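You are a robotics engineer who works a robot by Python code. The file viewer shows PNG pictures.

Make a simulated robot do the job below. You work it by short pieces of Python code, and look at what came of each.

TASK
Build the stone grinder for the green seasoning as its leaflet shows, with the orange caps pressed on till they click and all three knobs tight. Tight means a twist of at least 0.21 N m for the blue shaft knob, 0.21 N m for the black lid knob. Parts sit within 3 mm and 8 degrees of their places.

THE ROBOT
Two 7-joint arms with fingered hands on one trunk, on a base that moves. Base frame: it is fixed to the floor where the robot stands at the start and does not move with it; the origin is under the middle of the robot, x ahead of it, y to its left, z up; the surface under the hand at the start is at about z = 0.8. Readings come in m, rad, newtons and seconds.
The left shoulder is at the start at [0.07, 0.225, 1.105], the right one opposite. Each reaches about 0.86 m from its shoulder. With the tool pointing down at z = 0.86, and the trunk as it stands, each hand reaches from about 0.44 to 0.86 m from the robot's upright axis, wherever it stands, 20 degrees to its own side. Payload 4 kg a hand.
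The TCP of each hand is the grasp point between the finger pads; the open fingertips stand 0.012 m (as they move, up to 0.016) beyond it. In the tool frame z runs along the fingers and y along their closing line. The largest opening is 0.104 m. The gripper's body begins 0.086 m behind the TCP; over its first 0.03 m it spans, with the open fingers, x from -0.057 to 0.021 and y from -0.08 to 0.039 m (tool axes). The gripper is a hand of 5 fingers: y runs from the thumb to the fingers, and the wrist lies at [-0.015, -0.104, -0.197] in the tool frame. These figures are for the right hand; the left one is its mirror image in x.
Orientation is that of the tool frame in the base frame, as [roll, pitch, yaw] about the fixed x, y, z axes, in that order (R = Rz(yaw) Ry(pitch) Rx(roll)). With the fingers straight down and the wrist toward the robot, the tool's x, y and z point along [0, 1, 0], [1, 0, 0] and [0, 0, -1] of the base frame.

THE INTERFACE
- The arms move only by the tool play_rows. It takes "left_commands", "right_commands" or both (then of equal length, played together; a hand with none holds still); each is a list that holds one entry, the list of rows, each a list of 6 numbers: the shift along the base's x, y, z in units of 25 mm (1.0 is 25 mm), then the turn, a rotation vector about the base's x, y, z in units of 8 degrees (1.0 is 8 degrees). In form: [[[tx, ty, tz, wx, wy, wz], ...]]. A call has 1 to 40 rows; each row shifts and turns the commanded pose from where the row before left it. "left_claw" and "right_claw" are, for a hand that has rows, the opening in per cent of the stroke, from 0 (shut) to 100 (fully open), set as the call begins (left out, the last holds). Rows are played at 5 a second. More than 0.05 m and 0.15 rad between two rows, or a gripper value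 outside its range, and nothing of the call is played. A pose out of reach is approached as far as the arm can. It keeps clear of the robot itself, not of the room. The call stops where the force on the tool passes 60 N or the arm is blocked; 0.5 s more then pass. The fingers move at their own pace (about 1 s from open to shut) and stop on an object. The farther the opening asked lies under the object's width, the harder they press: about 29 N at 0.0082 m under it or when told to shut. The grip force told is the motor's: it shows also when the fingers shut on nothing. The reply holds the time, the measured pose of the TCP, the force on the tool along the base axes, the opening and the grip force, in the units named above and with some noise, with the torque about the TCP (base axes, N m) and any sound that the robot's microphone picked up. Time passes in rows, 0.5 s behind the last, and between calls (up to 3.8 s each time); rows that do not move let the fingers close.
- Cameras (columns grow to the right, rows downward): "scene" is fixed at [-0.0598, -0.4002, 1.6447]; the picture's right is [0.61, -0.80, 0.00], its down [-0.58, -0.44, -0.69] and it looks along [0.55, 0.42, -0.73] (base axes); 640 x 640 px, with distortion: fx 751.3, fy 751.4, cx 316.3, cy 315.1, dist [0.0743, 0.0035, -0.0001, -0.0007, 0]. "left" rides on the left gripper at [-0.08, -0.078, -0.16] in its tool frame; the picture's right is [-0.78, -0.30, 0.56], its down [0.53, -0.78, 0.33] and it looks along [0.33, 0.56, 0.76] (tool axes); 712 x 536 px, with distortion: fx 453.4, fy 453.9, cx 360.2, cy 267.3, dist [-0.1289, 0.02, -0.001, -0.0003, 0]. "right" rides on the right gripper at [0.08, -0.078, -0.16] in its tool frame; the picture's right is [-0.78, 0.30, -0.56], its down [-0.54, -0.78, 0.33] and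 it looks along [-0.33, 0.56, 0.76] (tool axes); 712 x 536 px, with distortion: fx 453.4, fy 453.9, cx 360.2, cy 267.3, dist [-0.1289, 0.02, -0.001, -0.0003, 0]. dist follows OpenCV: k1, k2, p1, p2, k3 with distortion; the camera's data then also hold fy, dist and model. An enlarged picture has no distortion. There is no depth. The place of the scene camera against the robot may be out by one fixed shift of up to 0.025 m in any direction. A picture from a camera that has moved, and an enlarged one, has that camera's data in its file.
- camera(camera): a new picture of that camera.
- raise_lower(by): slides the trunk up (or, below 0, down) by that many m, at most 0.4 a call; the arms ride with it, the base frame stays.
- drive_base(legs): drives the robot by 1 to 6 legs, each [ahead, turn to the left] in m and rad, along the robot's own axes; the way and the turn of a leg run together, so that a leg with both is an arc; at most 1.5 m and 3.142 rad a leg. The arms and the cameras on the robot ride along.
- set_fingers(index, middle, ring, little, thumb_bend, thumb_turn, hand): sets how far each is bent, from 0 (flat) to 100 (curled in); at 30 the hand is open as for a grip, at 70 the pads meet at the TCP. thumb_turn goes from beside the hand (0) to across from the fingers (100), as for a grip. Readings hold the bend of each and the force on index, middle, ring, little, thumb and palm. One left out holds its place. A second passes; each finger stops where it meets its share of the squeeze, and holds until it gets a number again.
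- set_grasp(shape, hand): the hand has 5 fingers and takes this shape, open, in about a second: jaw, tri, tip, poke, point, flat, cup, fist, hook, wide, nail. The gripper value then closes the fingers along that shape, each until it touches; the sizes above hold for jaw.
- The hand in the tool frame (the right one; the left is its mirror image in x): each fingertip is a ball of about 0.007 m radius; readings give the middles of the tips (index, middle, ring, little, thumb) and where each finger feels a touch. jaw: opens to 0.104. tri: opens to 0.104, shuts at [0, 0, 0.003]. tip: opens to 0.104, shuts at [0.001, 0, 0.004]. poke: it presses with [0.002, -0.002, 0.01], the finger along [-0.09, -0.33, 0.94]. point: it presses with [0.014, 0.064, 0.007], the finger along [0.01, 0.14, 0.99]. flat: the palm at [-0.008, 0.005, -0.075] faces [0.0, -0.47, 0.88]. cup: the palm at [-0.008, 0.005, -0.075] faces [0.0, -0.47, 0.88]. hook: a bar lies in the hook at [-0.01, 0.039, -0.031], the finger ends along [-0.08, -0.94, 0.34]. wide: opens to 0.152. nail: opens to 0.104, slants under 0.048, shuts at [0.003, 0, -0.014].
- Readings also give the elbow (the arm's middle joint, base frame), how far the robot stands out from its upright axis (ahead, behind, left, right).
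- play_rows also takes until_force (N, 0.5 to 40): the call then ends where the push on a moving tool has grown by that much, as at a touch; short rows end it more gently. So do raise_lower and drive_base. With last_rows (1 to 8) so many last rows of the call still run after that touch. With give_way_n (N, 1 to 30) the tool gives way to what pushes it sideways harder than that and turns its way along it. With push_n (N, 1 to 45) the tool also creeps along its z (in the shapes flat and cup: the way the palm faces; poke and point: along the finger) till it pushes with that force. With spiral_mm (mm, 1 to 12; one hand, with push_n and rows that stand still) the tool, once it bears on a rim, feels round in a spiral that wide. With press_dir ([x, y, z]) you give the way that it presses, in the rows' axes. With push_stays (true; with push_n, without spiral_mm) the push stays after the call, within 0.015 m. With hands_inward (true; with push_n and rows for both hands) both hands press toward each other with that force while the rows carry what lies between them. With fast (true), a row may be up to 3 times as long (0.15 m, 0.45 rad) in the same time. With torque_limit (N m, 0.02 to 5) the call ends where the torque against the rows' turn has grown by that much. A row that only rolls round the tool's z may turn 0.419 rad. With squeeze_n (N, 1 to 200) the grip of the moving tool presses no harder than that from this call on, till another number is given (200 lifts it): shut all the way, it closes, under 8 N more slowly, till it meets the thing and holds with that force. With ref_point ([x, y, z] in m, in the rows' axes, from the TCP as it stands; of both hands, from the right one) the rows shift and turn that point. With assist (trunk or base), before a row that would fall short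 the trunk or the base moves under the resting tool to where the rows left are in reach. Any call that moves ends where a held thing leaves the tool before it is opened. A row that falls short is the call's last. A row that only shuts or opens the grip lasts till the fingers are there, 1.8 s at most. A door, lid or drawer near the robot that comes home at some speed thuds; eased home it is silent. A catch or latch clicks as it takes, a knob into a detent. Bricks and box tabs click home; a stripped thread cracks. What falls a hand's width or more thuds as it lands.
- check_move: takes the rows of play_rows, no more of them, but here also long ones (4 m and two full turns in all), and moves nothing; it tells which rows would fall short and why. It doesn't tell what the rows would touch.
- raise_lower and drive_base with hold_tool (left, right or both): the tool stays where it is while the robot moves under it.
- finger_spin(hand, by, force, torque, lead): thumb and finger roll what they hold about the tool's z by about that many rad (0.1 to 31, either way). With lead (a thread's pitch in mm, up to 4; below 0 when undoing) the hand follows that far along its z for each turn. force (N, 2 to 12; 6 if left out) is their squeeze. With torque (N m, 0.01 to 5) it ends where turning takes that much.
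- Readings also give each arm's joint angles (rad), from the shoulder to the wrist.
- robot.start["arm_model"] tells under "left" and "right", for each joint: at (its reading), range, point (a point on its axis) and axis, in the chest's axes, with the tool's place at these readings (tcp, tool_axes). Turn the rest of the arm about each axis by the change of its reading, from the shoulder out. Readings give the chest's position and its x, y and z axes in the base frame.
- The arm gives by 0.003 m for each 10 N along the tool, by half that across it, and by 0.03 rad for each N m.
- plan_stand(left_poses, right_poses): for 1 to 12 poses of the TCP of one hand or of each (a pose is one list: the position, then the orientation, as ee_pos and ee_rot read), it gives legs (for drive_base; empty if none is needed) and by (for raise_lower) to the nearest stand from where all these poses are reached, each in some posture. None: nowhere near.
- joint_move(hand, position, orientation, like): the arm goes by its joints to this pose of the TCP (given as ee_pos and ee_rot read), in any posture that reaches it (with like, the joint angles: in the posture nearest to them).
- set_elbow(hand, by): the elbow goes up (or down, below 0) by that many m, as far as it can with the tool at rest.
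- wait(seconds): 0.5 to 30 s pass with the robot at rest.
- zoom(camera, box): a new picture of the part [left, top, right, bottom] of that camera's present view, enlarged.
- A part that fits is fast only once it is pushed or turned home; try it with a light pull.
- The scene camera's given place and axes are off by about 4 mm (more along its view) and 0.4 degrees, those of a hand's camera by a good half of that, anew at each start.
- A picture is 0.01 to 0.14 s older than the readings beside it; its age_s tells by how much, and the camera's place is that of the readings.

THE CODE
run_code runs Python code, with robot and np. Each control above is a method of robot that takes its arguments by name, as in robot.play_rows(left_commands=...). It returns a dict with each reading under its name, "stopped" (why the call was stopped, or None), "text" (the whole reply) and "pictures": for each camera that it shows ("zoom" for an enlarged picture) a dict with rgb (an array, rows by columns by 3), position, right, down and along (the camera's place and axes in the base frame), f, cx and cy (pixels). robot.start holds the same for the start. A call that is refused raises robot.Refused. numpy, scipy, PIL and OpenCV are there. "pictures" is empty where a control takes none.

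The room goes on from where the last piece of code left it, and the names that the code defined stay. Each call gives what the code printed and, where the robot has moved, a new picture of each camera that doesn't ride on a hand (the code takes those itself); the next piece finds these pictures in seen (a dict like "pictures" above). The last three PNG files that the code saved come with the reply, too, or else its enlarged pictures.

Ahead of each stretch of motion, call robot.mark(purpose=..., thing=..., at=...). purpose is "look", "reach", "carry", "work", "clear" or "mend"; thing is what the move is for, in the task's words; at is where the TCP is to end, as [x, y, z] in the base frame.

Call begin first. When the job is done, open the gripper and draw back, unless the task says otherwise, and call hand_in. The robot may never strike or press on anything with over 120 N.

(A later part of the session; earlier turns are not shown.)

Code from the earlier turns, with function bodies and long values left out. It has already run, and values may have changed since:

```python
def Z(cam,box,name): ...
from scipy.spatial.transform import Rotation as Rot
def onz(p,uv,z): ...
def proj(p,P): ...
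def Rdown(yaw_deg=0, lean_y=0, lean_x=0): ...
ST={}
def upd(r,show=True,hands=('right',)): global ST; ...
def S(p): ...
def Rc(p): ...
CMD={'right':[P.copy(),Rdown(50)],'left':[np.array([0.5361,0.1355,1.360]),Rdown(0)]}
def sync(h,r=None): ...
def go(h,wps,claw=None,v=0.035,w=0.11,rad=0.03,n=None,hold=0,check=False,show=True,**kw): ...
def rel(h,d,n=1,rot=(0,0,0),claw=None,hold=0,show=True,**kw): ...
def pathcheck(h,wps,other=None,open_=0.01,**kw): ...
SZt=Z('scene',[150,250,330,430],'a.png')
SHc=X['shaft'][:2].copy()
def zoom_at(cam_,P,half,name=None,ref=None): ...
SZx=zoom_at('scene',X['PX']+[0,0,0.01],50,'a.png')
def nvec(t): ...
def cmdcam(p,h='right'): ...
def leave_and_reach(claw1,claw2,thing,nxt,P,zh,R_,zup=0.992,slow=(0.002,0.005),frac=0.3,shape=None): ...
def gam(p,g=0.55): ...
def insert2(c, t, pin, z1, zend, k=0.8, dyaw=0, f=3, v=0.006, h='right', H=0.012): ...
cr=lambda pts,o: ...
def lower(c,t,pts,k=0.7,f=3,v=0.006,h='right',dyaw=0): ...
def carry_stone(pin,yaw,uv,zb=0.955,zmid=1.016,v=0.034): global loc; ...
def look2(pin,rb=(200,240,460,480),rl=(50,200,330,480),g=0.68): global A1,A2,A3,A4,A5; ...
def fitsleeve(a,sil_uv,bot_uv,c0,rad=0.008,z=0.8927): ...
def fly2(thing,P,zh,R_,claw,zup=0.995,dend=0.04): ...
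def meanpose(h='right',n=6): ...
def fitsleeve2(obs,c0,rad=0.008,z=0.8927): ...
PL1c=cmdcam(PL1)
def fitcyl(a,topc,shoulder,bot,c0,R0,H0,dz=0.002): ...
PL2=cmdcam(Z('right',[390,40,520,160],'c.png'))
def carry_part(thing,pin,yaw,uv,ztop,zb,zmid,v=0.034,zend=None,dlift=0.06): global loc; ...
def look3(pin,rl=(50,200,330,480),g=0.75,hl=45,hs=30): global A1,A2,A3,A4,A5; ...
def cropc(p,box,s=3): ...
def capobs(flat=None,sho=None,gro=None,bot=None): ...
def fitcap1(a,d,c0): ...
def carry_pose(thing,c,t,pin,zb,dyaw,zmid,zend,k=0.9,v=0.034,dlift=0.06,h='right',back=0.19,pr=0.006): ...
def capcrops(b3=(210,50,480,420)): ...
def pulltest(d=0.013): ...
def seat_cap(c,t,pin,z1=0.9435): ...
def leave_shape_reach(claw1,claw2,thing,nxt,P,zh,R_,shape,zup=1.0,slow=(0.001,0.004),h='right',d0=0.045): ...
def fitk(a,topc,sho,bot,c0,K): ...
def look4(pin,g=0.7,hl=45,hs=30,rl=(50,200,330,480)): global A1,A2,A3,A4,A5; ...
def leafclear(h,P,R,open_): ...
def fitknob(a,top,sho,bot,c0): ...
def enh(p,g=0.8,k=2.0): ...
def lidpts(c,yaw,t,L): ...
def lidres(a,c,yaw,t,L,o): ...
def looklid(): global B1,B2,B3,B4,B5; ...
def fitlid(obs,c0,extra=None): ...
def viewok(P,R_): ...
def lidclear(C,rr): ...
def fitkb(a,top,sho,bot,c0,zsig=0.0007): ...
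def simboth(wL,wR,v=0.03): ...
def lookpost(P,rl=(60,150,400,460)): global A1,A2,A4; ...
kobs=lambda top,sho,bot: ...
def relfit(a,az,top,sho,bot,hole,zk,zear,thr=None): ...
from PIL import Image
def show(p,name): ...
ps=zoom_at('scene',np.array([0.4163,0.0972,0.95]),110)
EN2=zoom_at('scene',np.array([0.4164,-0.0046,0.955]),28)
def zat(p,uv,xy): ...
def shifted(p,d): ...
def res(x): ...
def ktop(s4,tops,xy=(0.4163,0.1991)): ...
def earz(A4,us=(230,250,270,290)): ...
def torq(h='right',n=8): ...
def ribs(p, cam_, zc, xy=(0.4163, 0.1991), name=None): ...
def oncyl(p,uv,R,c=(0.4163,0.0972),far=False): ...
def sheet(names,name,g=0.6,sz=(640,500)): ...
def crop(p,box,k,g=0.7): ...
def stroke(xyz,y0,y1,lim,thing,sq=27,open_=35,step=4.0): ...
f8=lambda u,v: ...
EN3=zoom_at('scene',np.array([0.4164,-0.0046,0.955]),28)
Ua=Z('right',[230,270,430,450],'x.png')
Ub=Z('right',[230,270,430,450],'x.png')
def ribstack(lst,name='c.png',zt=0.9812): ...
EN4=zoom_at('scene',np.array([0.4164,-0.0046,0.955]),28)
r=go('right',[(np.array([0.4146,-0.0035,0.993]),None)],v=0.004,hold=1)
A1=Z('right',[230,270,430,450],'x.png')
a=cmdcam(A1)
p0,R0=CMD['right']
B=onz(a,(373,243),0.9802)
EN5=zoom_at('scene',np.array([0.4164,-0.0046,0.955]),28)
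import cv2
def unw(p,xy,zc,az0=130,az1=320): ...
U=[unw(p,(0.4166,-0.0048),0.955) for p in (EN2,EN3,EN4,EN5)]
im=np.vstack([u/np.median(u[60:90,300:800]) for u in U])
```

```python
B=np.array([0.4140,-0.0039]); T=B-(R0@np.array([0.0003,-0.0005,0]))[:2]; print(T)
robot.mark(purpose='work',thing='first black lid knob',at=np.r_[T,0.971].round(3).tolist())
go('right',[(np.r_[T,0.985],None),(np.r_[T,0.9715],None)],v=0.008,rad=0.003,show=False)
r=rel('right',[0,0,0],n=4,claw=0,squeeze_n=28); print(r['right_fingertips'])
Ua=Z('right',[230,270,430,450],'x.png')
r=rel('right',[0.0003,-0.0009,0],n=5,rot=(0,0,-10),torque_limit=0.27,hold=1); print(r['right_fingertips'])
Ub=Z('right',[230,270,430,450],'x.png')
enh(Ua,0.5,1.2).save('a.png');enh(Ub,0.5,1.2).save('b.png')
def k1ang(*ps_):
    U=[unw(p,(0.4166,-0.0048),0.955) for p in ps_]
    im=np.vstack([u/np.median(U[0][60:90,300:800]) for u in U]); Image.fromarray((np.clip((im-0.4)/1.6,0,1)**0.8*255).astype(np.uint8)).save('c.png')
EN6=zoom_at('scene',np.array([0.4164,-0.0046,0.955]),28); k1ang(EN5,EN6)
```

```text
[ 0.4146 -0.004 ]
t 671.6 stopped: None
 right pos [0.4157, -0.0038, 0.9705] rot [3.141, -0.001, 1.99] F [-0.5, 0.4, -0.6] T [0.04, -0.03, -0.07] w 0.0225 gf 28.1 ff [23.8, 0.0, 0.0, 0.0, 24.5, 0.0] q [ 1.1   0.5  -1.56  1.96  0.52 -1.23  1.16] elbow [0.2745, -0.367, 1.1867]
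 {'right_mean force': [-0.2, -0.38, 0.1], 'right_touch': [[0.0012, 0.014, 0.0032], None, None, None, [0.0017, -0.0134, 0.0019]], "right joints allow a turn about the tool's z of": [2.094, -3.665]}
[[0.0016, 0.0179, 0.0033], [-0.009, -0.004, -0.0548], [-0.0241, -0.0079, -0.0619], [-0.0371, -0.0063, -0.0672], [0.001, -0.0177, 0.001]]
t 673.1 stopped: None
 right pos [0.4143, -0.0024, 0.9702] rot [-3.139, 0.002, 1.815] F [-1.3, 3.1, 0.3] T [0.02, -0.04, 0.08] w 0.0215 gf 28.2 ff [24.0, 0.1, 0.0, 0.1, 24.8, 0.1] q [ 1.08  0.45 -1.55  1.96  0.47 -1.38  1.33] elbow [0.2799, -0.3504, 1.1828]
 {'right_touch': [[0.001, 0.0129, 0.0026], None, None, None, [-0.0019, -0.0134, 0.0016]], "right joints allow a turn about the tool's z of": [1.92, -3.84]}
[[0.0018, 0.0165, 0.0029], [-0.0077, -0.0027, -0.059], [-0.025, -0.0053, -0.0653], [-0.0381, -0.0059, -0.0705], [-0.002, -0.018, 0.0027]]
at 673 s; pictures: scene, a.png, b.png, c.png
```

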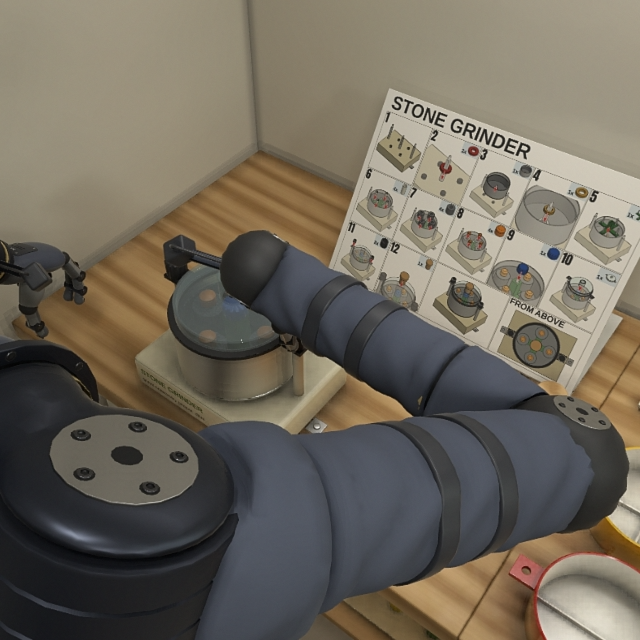

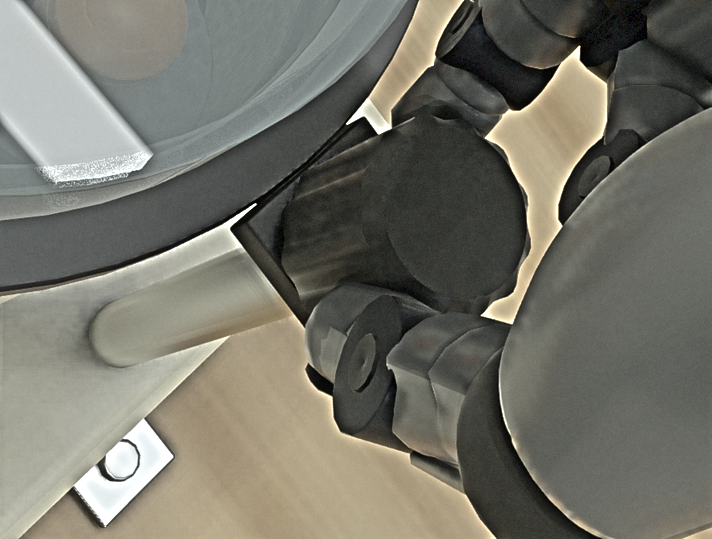

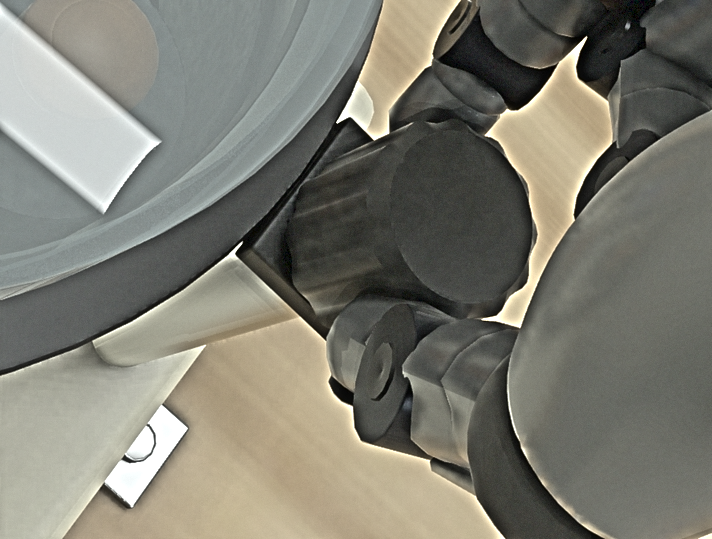

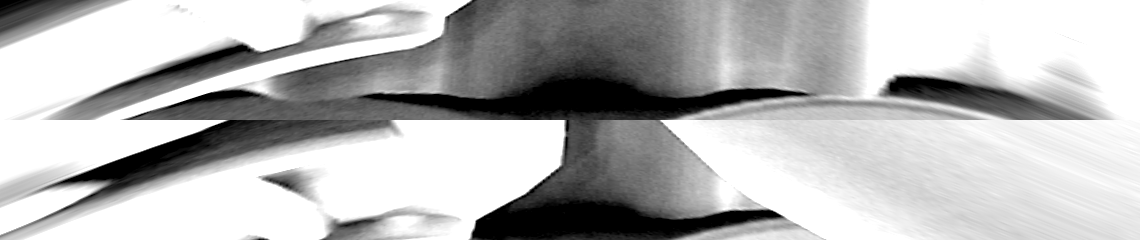

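```python
def nudge(dx,deg,lim):
    R0=CMD['right'][1]; d=R0@np.array([dx,0,0])
    r=rel('right',d,n=2,rot=(0,0,deg),torque_limit=lim,hold=2,show=False)
    f=r['right_fingertips']; print(r['stopped'],'T',r['right_ft_torque'],'F',r.get('right_mean force'),'idx',f[0],'th',f[4],'ff',r['right_finger forces'][0],r['right_finger forces'][4],r['right_ee_pos'],{k:v for k,v in r.items() if 'sound' in k or 'heard' in k})
    return r
for i in range(3):
    r=nudge(-0.0012,-3,0.2)
    if r['stopped'] or r['right_ft_torque'][2]>0.27 or r['right_fingertips'][4][0]<-0.004: break
Ub=Z('right',[230,270,430,450],'x.png');enh(Ub,0.5,1.2).save('b.png')
EN6=zoom_at('scene',np.array([0.4164,-0.0046,0.955]),28); k1ang(EN5,EN6)
```

```text
None T [0.02, -0.04, 0.19] F [-1.46, 4.34, -0.02] idx [0.0018, 0.0165, 0.0029] th [-0.0019, -0.0174, 0.002] ff 25.3 16.3 [0.4143, -0.0035, 0.971] {}
None T [0.01, -0.03, 0.2] F [-2.43, 4.99, -0.06] idx [0.0018, 0.0165, 0.0029] th [-0.001, -0.0185, 0.0024] ff 25.8 17.7 [0.4145, -0.004, 0.9711] {}
None T [0.07, -0.04, 0.26] F [-0.91, 5.44, -0.18] idx [0.0018, 0.0157, 0.003] th [-0.0011, -0.0161, 0.0024] ff 26.9 3.2 [0.4166, -0.0052, 0.9695] {}
at 676 s; pictures: scene, x.png, b.png, c.png
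```

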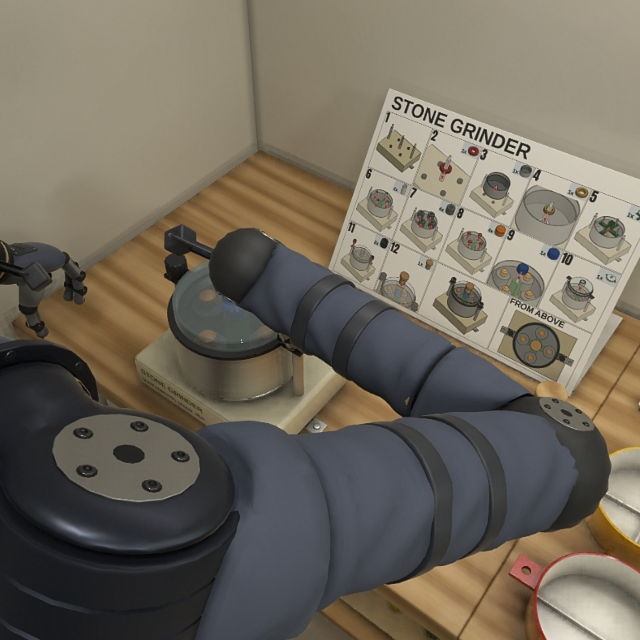

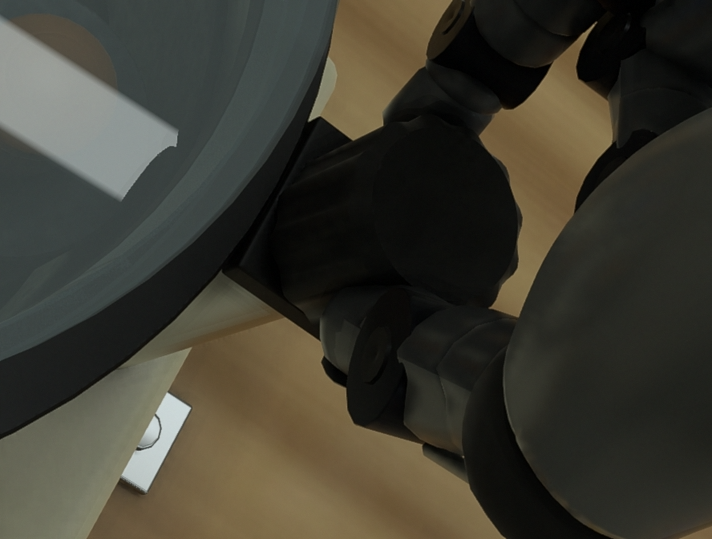

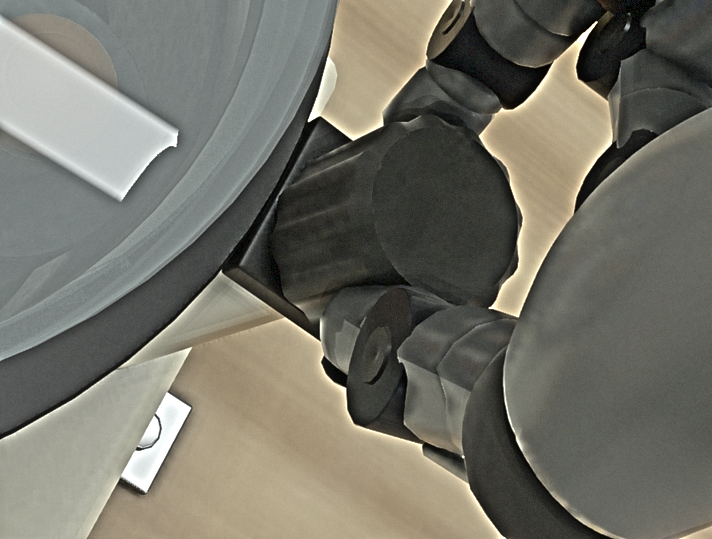

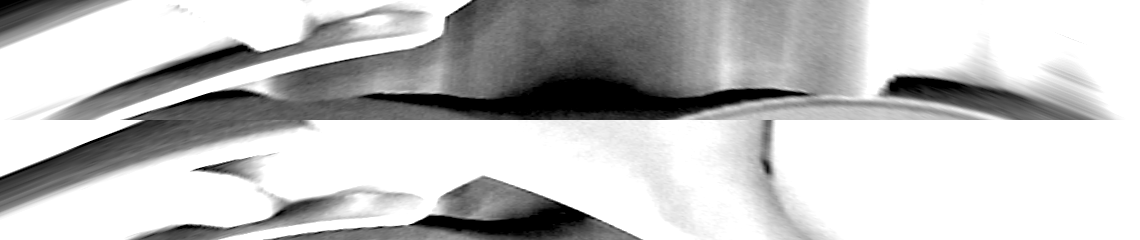

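```python
def circ_overlay(p,camf,circles,name,k=2,g=0.7):
    from PIL import ImageDraw
    im=Image.fromarray(gam(p,g)).convert('RGB'); im=im.resize((im.width*k,im.height*k),Image.BICUBIC); d=ImageDraw.Draw(im)
    for c,R,col in circles:
        th=np.radians(np.arange(0,360,4)); P=np.c_[c[0]+R*np.cos(th),c[1]+R*np.sin(th),np.full_like(th,c[2])]
        for u,v in (proj(camf,P)+0.5)*k: d.ellipse([u-1.5,v-1.5,u+1.5,v+1.5],fill=col)
    im.save(name)
circ_overlay(SZt,S(SZt),[((0.4163,0.0972,0.947),0.0844,'red'),((0.4163,0.0972,0.866),0.0844,'red')],'a.png')
circ_overlay(SZx,S(SZx),[((0.4163,0.0972,0.947),0.0844,'red'),((0.4163,0.0972,0.866),0.0844,'red')],'b.png')
circ_overlay(ps,S(ps),[((0.4163,0.0972,0.866),0.0844,'red'),((0.4163,0.0972,0.955),0.0868,'lime')],'c.png')
```

```text
at 676 s; pictures: a.png, b.png, c.png
```

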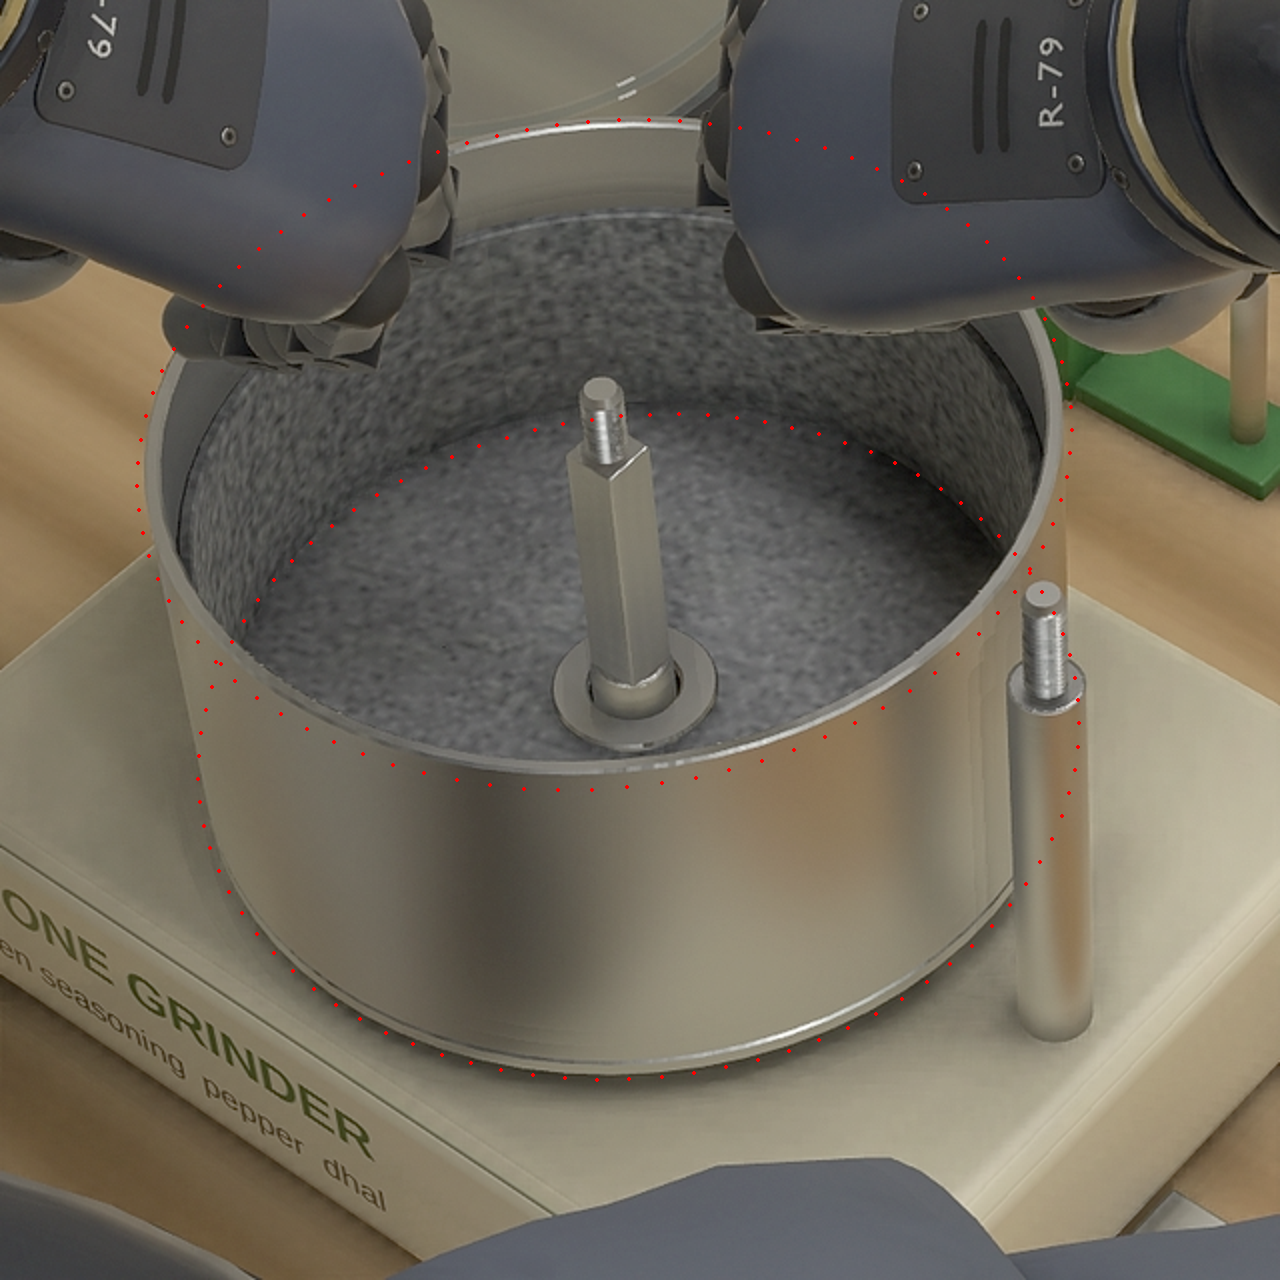

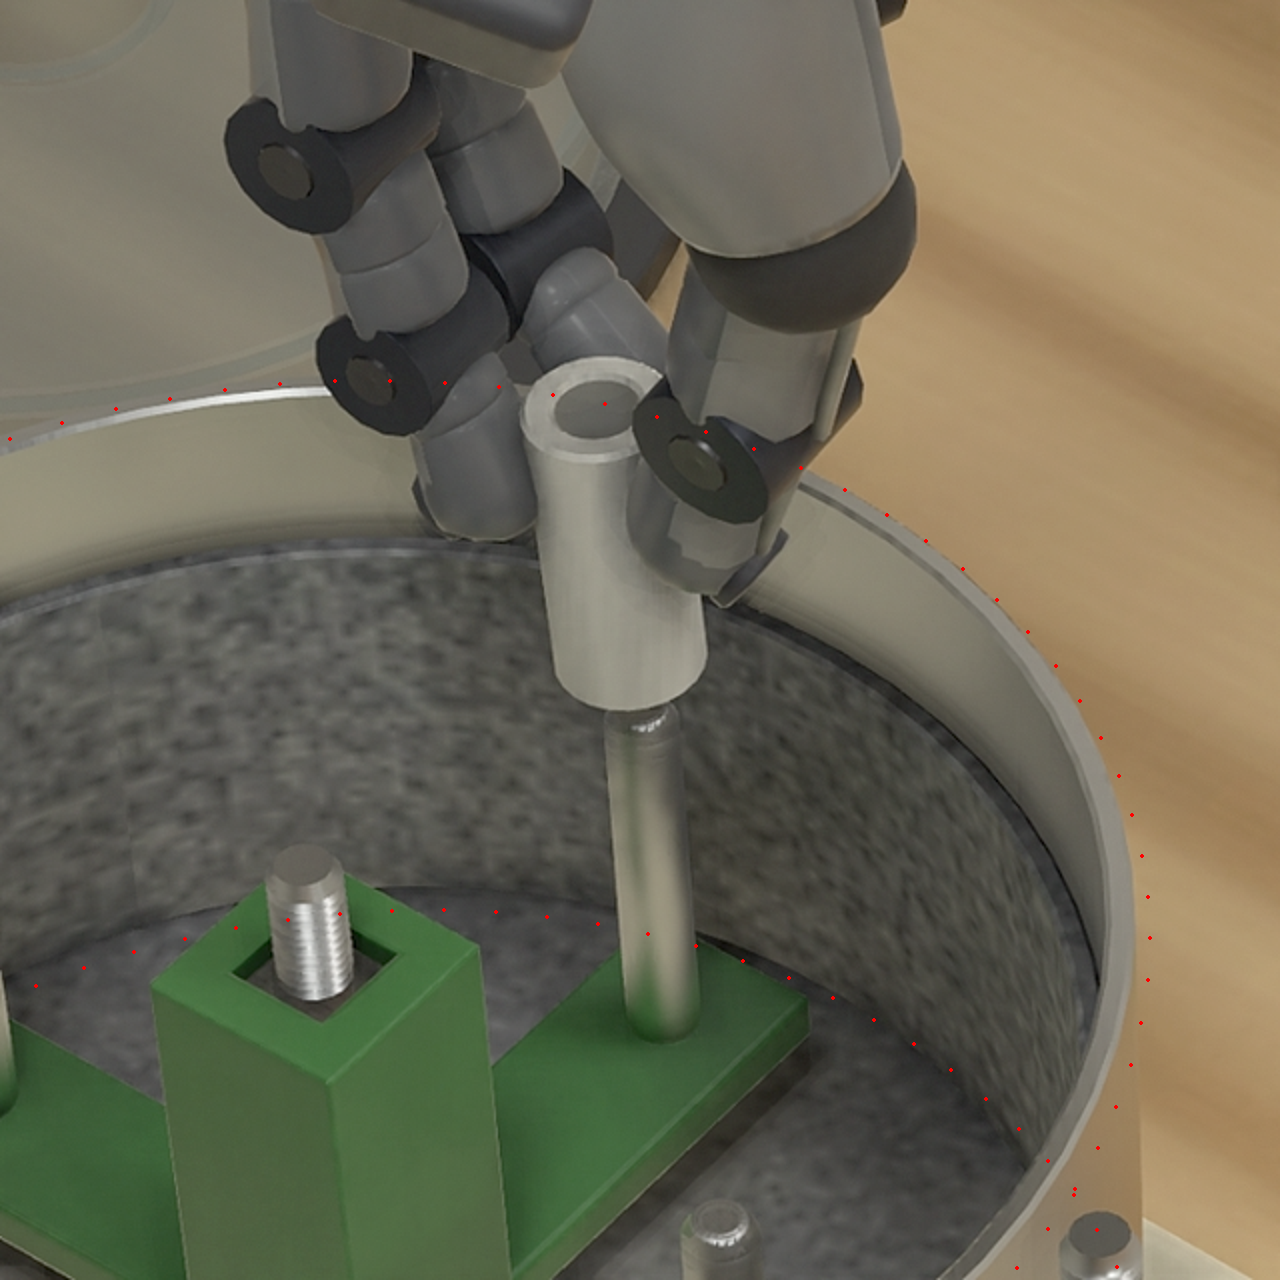

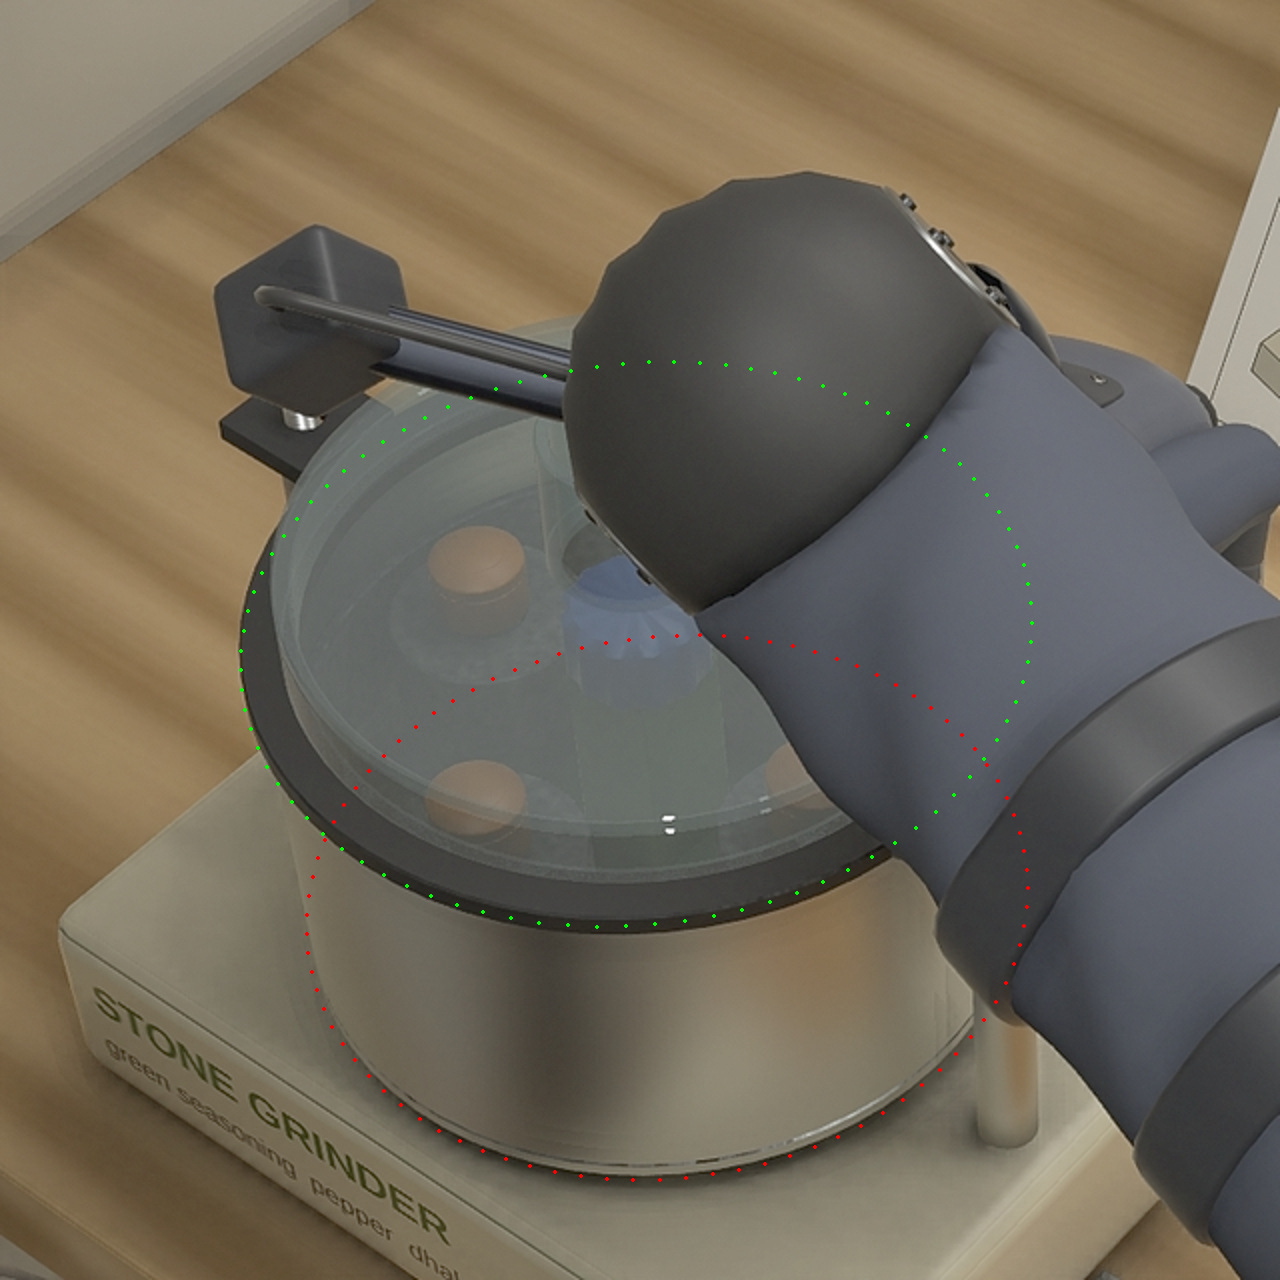

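```python
r=nudge(-0.001,-2.5,0.12)
print(r['right_grip_width'],r['right_touch'])
Ub=Z('right',[230,270,430,450],'x.png');enh(Ub,0.5,1.2).save('b.png')
```

```text
None T [0.01, -0.02, 0.08] F [-1.65, 8.32, -0.64] idx [0.0022, 0.0179, 0.0035] th [-0.0048, -0.0171, 0.002] ff 28.0 14.3 [0.4144, -0.0046, 0.9716] {}
0.0213 [[0.0025, 0.0132, 0.0023], None, None, None, [-0.0036, -0.0127, 0.0026]]
at 677 s; pictures: scene, x.png, b.png
```

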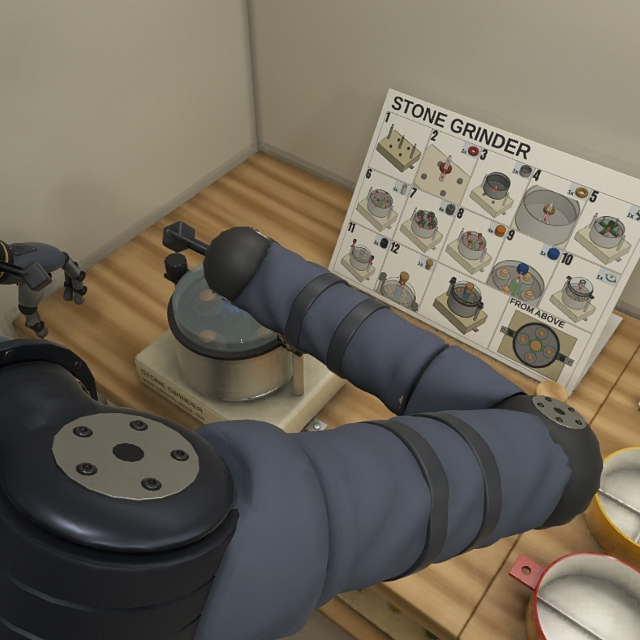

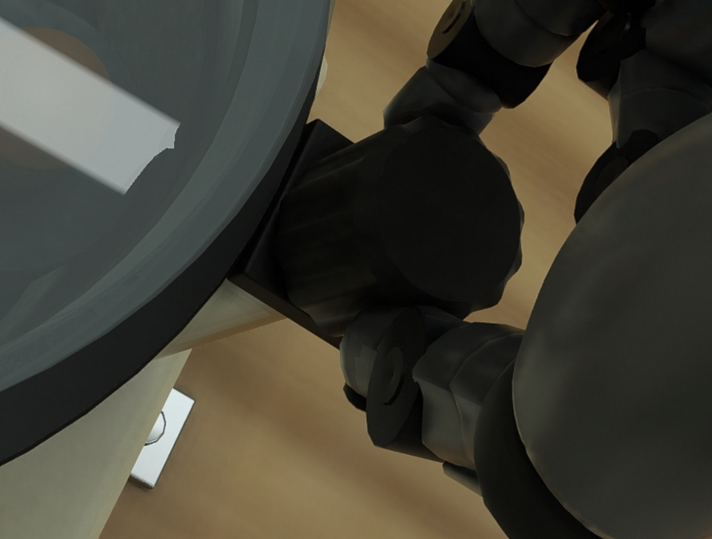

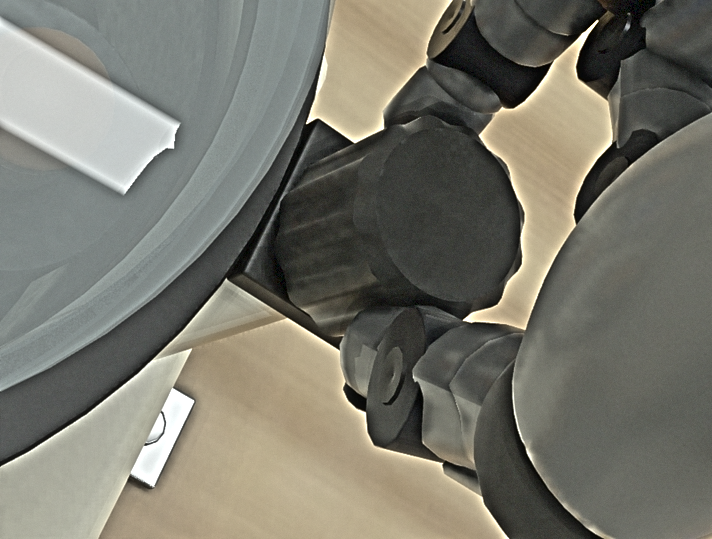

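```python
robot.mark(purpose='clear',thing='first black lid knob',at=[0.415,-0.005,0.972])
r=rel('right',[0,0.003,0],n=1,claw=38)
EN7=zoom_at('scene',np.array([0.4164,-0.0046,0.955]),28)
Uc=Z('right',[230,270,430,450],'x.png')
Image.fromarray(gam(PL1c,0.8)).save('a.png');Image.fromarray(gam(PL2,0.8)).save('b.png');enh(Uc,0.5,1.2).save('c.png')
print(PL1c['position'],PL2['position'])
```

```text
t 678.1 stopped: None
 right pos [0.4157, -0.0047, 0.9716] rot [-3.14, 0.0, 1.617] F [0.1, 0.6, 0.6] T [0.02, 0.0, 0.01] w 0.0412 gf 0.1 ff [0.0, 0.1, 0.0, 0.0, 0.0, 0.1] q [ 1.05  0.4  -1.52  1.94  0.42 -1.54  1.48] elbow [0.2807, -0.3339, 1.1691]
 {"right joints allow a turn about the tool's z of": [1.571, -4.189]}
[ 0.4472 -0.2108  1.0211] [ 0.3171 -0.2477  0.9971]
at 678 s; pictures: scene, a.png, b.png, c.png
```

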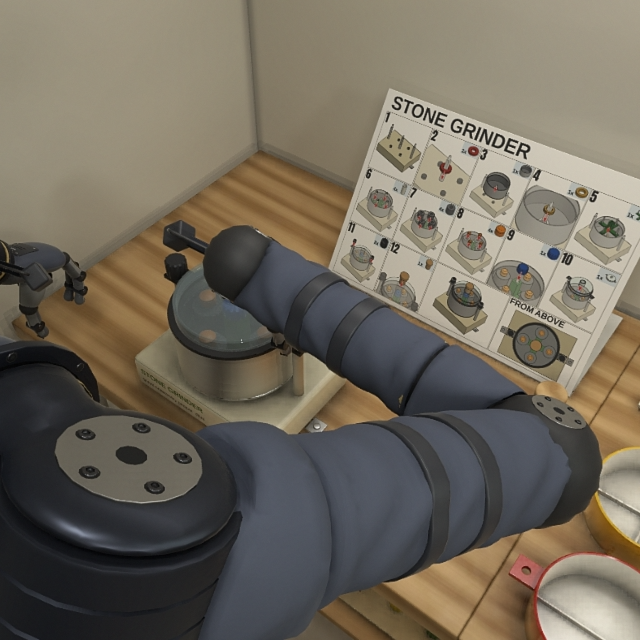

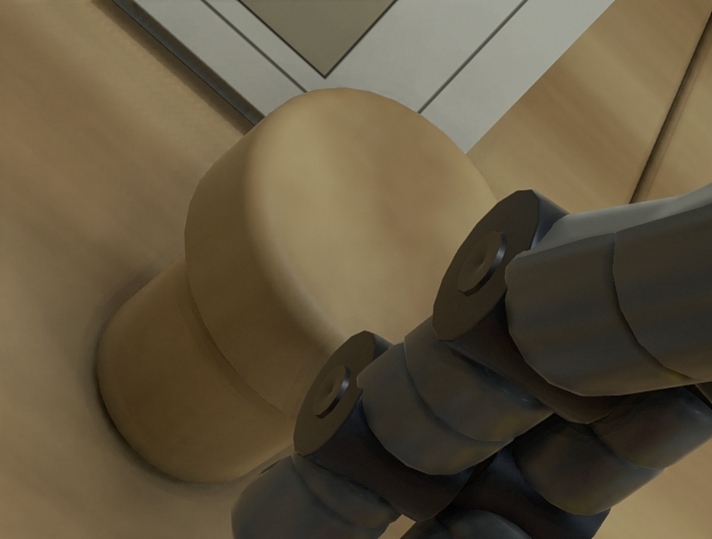

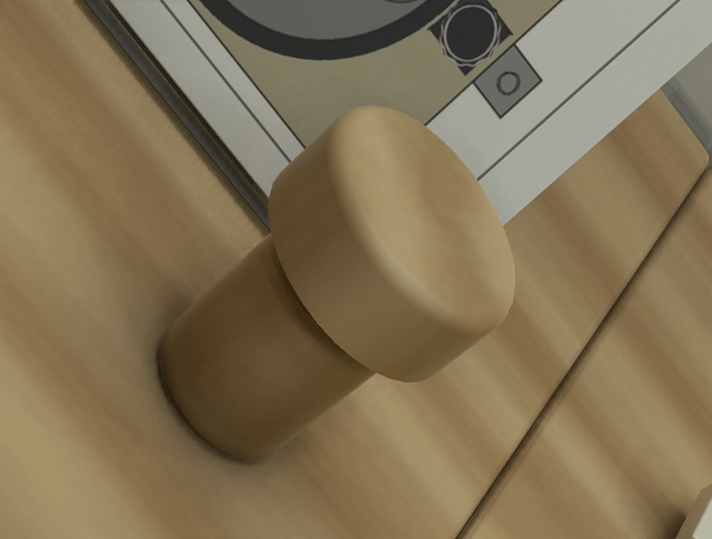

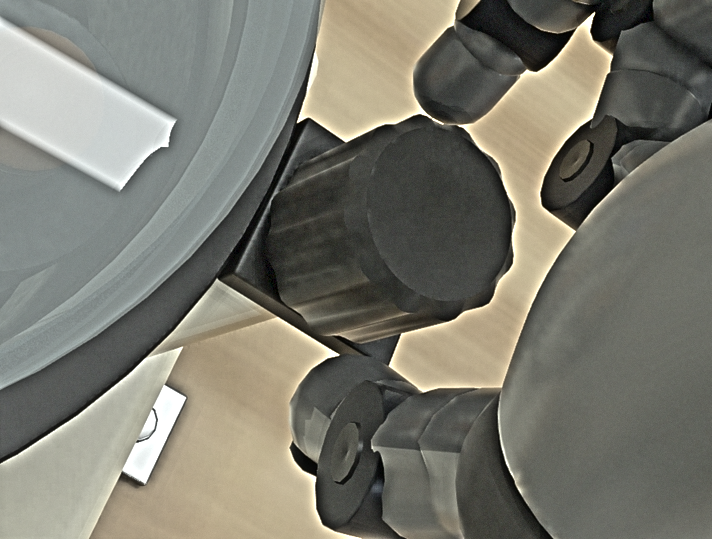

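```python
h='right'; CMD[h][0]=np.array([0.4150,-0.0045,0.9716]); p0,R0=CMD[h]
print(pathcheck(h,[(np.array([0.415,-0.0045,1.003]),Rdown(-7)),(np.array([0.415,-0.0045,0.975]),Rdown(-7)),(np.array([0.415,-0.0045,0.975]),Rdown(-24))],open_=0.04))
for yw in (-7,-24,18,4): print(yw,robot.check_move(right_commands=[[np.r_[0,0,0,Rot.from_matrix(Rdown(yw)@R0.T).as_rotvec(degrees=True)/8/4].tolist()]*4])['text'][:60])
# fingertip distance from the glass wall for tri, open 0.04, by yaw
for yw in (22,18,10,0,-7,-24):
    Rr_=Rdown(yw); tips=np.array([[0.009,0.0275,0],[-0.009,0.0275,0],[0,-0.0275,0]])@Rr_.T+[0.4164,-0.0046,0]
    print(yw,(np.linalg.norm(tips[:,:2]-SHc,axis=1)-0.0085-0.078).round(4))
```

```text
({'wall': 0.328, 'pL': 0.169, 'pR': 0.033, 'sh': 0.08, 'margin': 0.12, 'err': -0.0001}, array([ 1.  ,  0.24, -1.45,  1.84,  0.4 , -1.88,  1.81]), array([ 0.283, -0.284,  1.148]), 8)
-7 every row is in reach
right fingertips at the last pose, as 
-24 every row is in reach
right fingertips at the last pose, as 
18 every row is in reach
right fingertips at the last pose, as 
4 every row is in reach
right fingertips at the last pose, as 
22 [-0.0005  0.0174  0.0284]
18 [0.0014 0.0194 0.0268]
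10 [0.0053 0.0232 0.0234]
0 [0.0103 0.0276 0.0189]
-7 [0.0138 0.0305 0.0156]
-24 [0.0221 0.0366 0.0075]
at 678 s; pictures: scene
```

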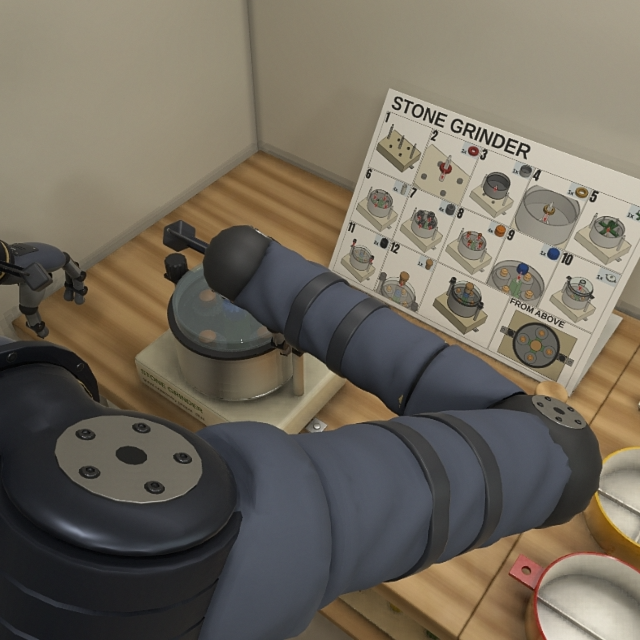

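```python
robot.mark(purpose='reach',thing='first black lid knob',at=[0.415,-0.004,0.974])
go(h,[(np.array([0.415,-0.0045,1.001]),Rdown(-10))],v=0.012,show=False)
upd(robot.set_grasp(shape='tri',hand=h),False)
r=go(h,[(np.array([0.415,-0.0045,0.995]),None)],claw=40,v=0.002,hold=1)
A1=Z('right',[230,270,430,450],'x.png'); enh(A1,0.5,1.2).save('a.png'); print(r['right_fingertips'])
```

```text
t 684.0 stopped: None
 right pos [0.4167, -0.0069, 0.9959] rot [-3.137, 0.0, 1.396] F [-0.5, 0.2, 0.0] T [-0.01, 0.02, -0.04] w 0.0425 gf 0.1 ff [0.0, 0.1, 0.0, 0.0, 0.0, 0.0] q [ 1.06  0.33 -1.47  1.93  0.45 -1.75  1.64] elbow [0.2921, -0.3118, 1.1702]
 {"right joints allow a turn about the tool's z of": [1.396, -4.363]}
[[0.0092, 0.028, 0.0046], [-0.0093, 0.0274, 0.0042], [-0.0253, -0.0068, -0.0551], [-0.0366, -0.0074, -0.061], [0.0001, -0.029, 0.0028]]
at 684 s; pictures: scene, x.png, a.png
```

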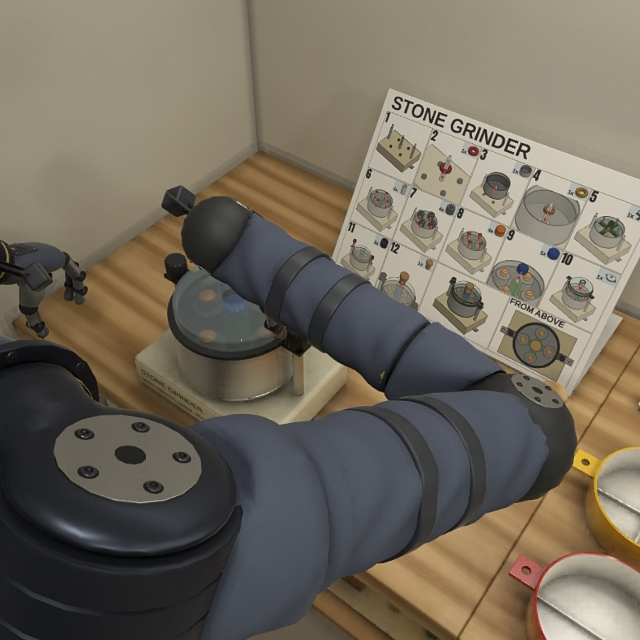

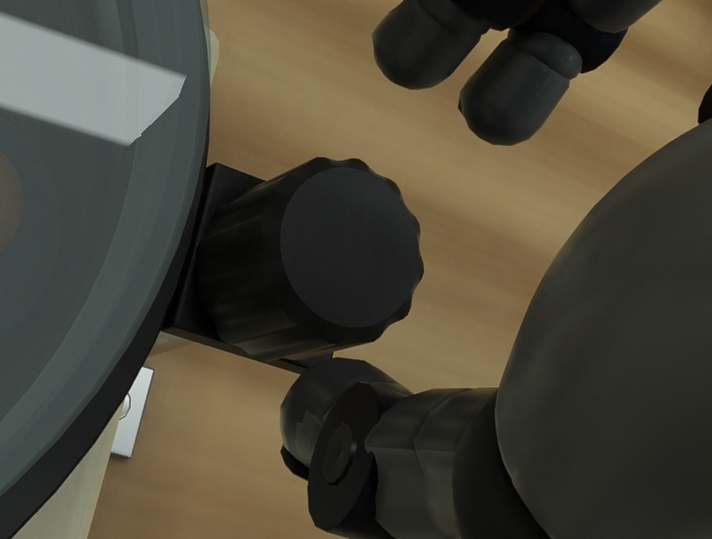

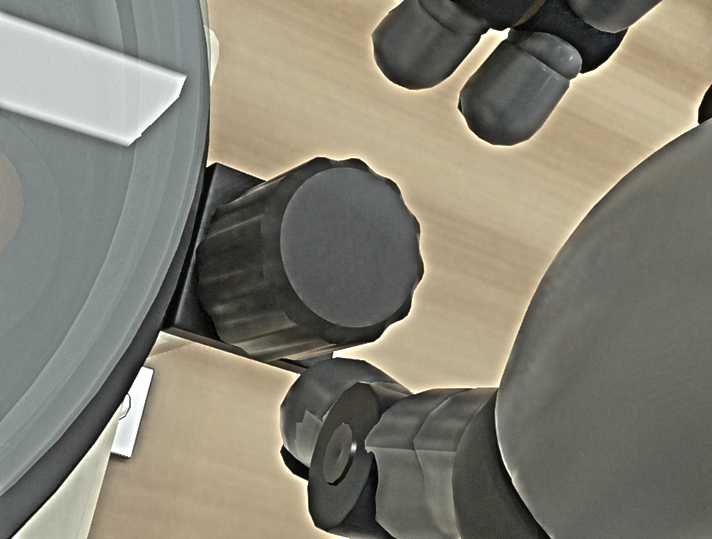

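```python
a=cmdcam(A1); p0,R0=CMD['right']
B=onz(a,(349,247),0.9802-0.0005); print(B,R0.T@(B-p0))
T=B[:2]-(R0@np.array([-0.0005,-0.001,0]))[:2]; print(T)
robot.mark(purpose='work',thing='first black lid knob',at=np.r_[T,0.974].round(3).tolist())
go('right',[(np.r_[T,0.987],None),(np.r_[T,0.9735],None)],v=0.008,rad=0.003,show=False)
r=rel('right',[0,0,0],n=4,claw=0,squeeze_n=23); print(r['right_fingertips'])
Ua=Z('right',[230,270,430,450],'x.png'); enh(Ua,0.5,1.2).save('a.png')
def nudge(dx,deg,lim,n=2):
    R0=CMD['right'][1]; d=R0@np.array([dx,0,0])
    r=rel('right',d,n=n,rot=(0,0,deg),torque_limit=lim,hold=2,show=False)
    f=r['right_fingertips']; print(r['stopped'],'T',r['right_ft_torque'],'F',r.get('right_mean force'),'idx',f[0],'mid',f[1],'th',f[4],'ff',r['right_finger forces'],r['right_ee_pos'],{k:v for k,v in r.items() if 'sound' in k or 'heard' in k})
    return r
r=nudge(-0.0012,-7,0.28,n=3)
```

```text
[ 0.4136 -0.0024  0.9797] [ 0.0018 -0.0018  0.0153]
[ 0.4147 -0.0021]
t 687.9 stopped: None
 right pos [0.4141, -0.0043, 0.9763] rot [-3.133, -0.004, 1.397] F [-1.6, 1.2, 5.8] T [-0.03, 0.13, -0.02] w 0.0184 gf 22.8 ff [11.4, 9.8, 0.0, 0.0, 16.6, 0.0] q [ 1.02  0.32 -1.48  1.9   0.41 -1.71  1.64] elbow [0.2823, -0.3095, 1.1608]
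 {'right_mean force': [-0.44, 0.4, 2.99], 'right_touch': [[0.0079, 0.0128, 0.0037], [-0.0072, 0.0128, 0.0034], None, None, [0.001, -0.0126, 0.0017]], "right joints allow a turn about the tool's z of": [1.396, -4.363]}
[[0.0101, 0.0167, 0.0039], [-0.009, 0.0169, 0.0041], [-0.0243, -0.0073, -0.063], [-0.0363, -0.0062, -0.069], [0.0013, -0.0141, 0.0012]]
None T [0.0, 0.16, 0.03] F [-0.82, 3.55, 6.97] idx [0.0101, 0.0167, 0.0039] mid [-0.009, 0.0169, 0.0041] th [-0.0014, -0.0137, 0.0016] ff [12.3, 11.0, 0.1, 0.0, 0.6, 0.0] [0.4143, -0.0038, 0.9765] {}
at 689 s; pictures: scene, x.png, a.png
```

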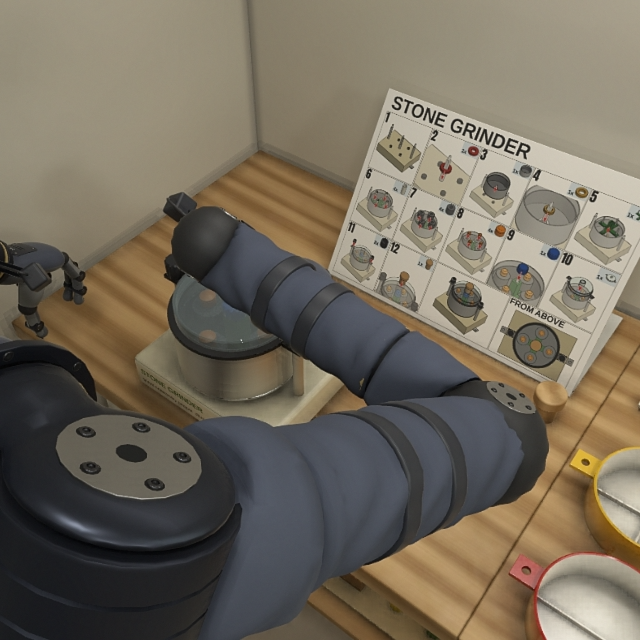

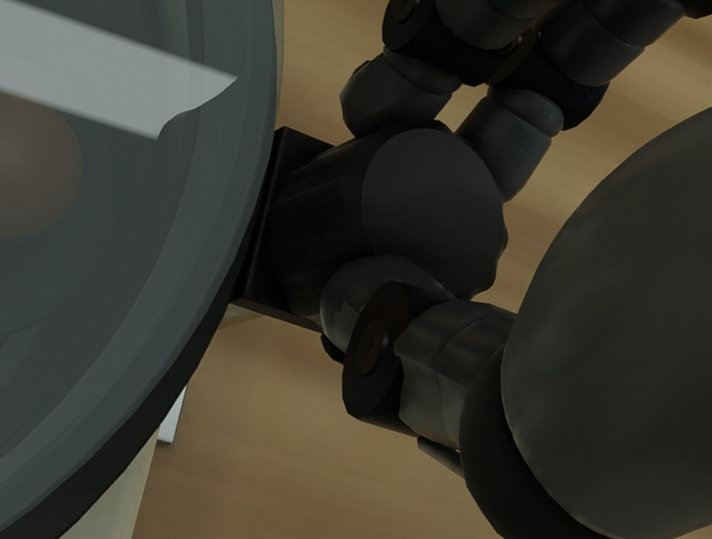

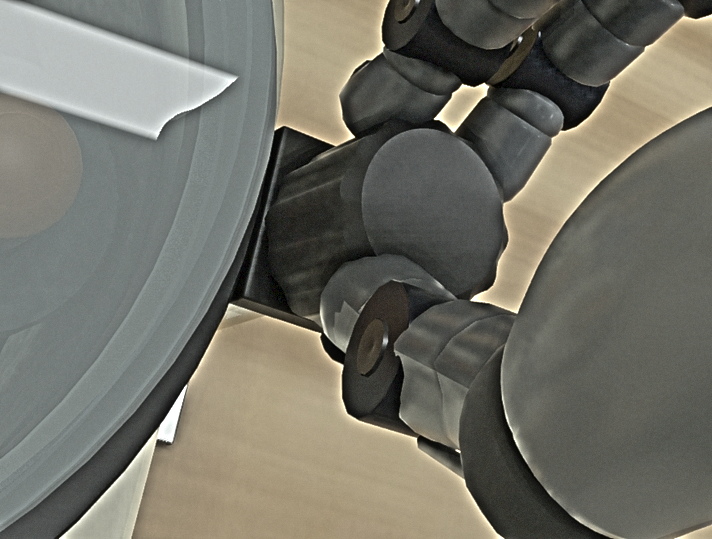

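```python
robot.mark(purpose='mend',thing='first black lid knob',at=np.r_[T,0.969].round(3).tolist())
r=rel('right',[0,0,0],n=1,claw=36,show=False)
go('right',[(np.r_[T+[-0.0003,0.0],0.9685],Rdown(-10))],v=0.004,show=False,hold=1); print(ST['right_ee_pos'],ST['right_force'],ST['right_fingertips'])
Ua0=Z('right',[230,270,430,450],'x.png')
robot.mark(purpose='work',thing='first black lid knob',at=np.r_[T,0.969].round(3).tolist())
r=rel('right',[0,0,0],n=4,claw=0,squeeze_n=15); print(r['right_fingertips'])
Ua=Z('right',[230,270,430,450],'x.png'); enh(Ua0,0.5,1.2).save('a.png'); enh(Ua,0.5,1.2).save('b.png')
```

```text
[0.4145, -0.0022, 0.9703] [0.4, 0.7, 0.1] [[0.0093, 0.0259, 0.0044], [-0.0086, 0.0271, 0.0035], [-0.0247, -0.0073, -0.0556], [-0.0355, -0.0075, -0.0623], [-0.0002, -0.0265, 0.0034]]
t 694.4 stopped: None
 right pos [0.4163, -0.0045, 0.97] rot [-3.138, 0.003, 1.395] F [1.8, -0.5, -0.5] T [-0.02, -0.04, -0.02] w 0.0182 gf 10.7 ff [6.8, 5.0, 0.0, 0.1, 8.6, 0.0] q [ 1.01  0.32 -1.49  1.89  0.39 -1.71  1.64] elbow [0.2812, -0.3077, 1.1579]
 {'right_mean force': [0.63, -0.22, 0.12], 'right_touch': [[0.0069, 0.0116, 0.0043], [-0.0056, 0.0115, 0.0043], None, None, [-0.0001, -0.0123, 0.0028]], "right joints allow a turn about the tool's z of": [1.396, -4.363]}
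[[0.0094, 0.016, 0.0047], [-0.0084, 0.0168, 0.004], [-0.0233, -0.0069, -0.0631], [-0.037, -0.0065, -0.0687], [-0.0002, -0.0189, 0.0027]]
at 694 s; pictures: scene, x.png, a.png, b.png
```

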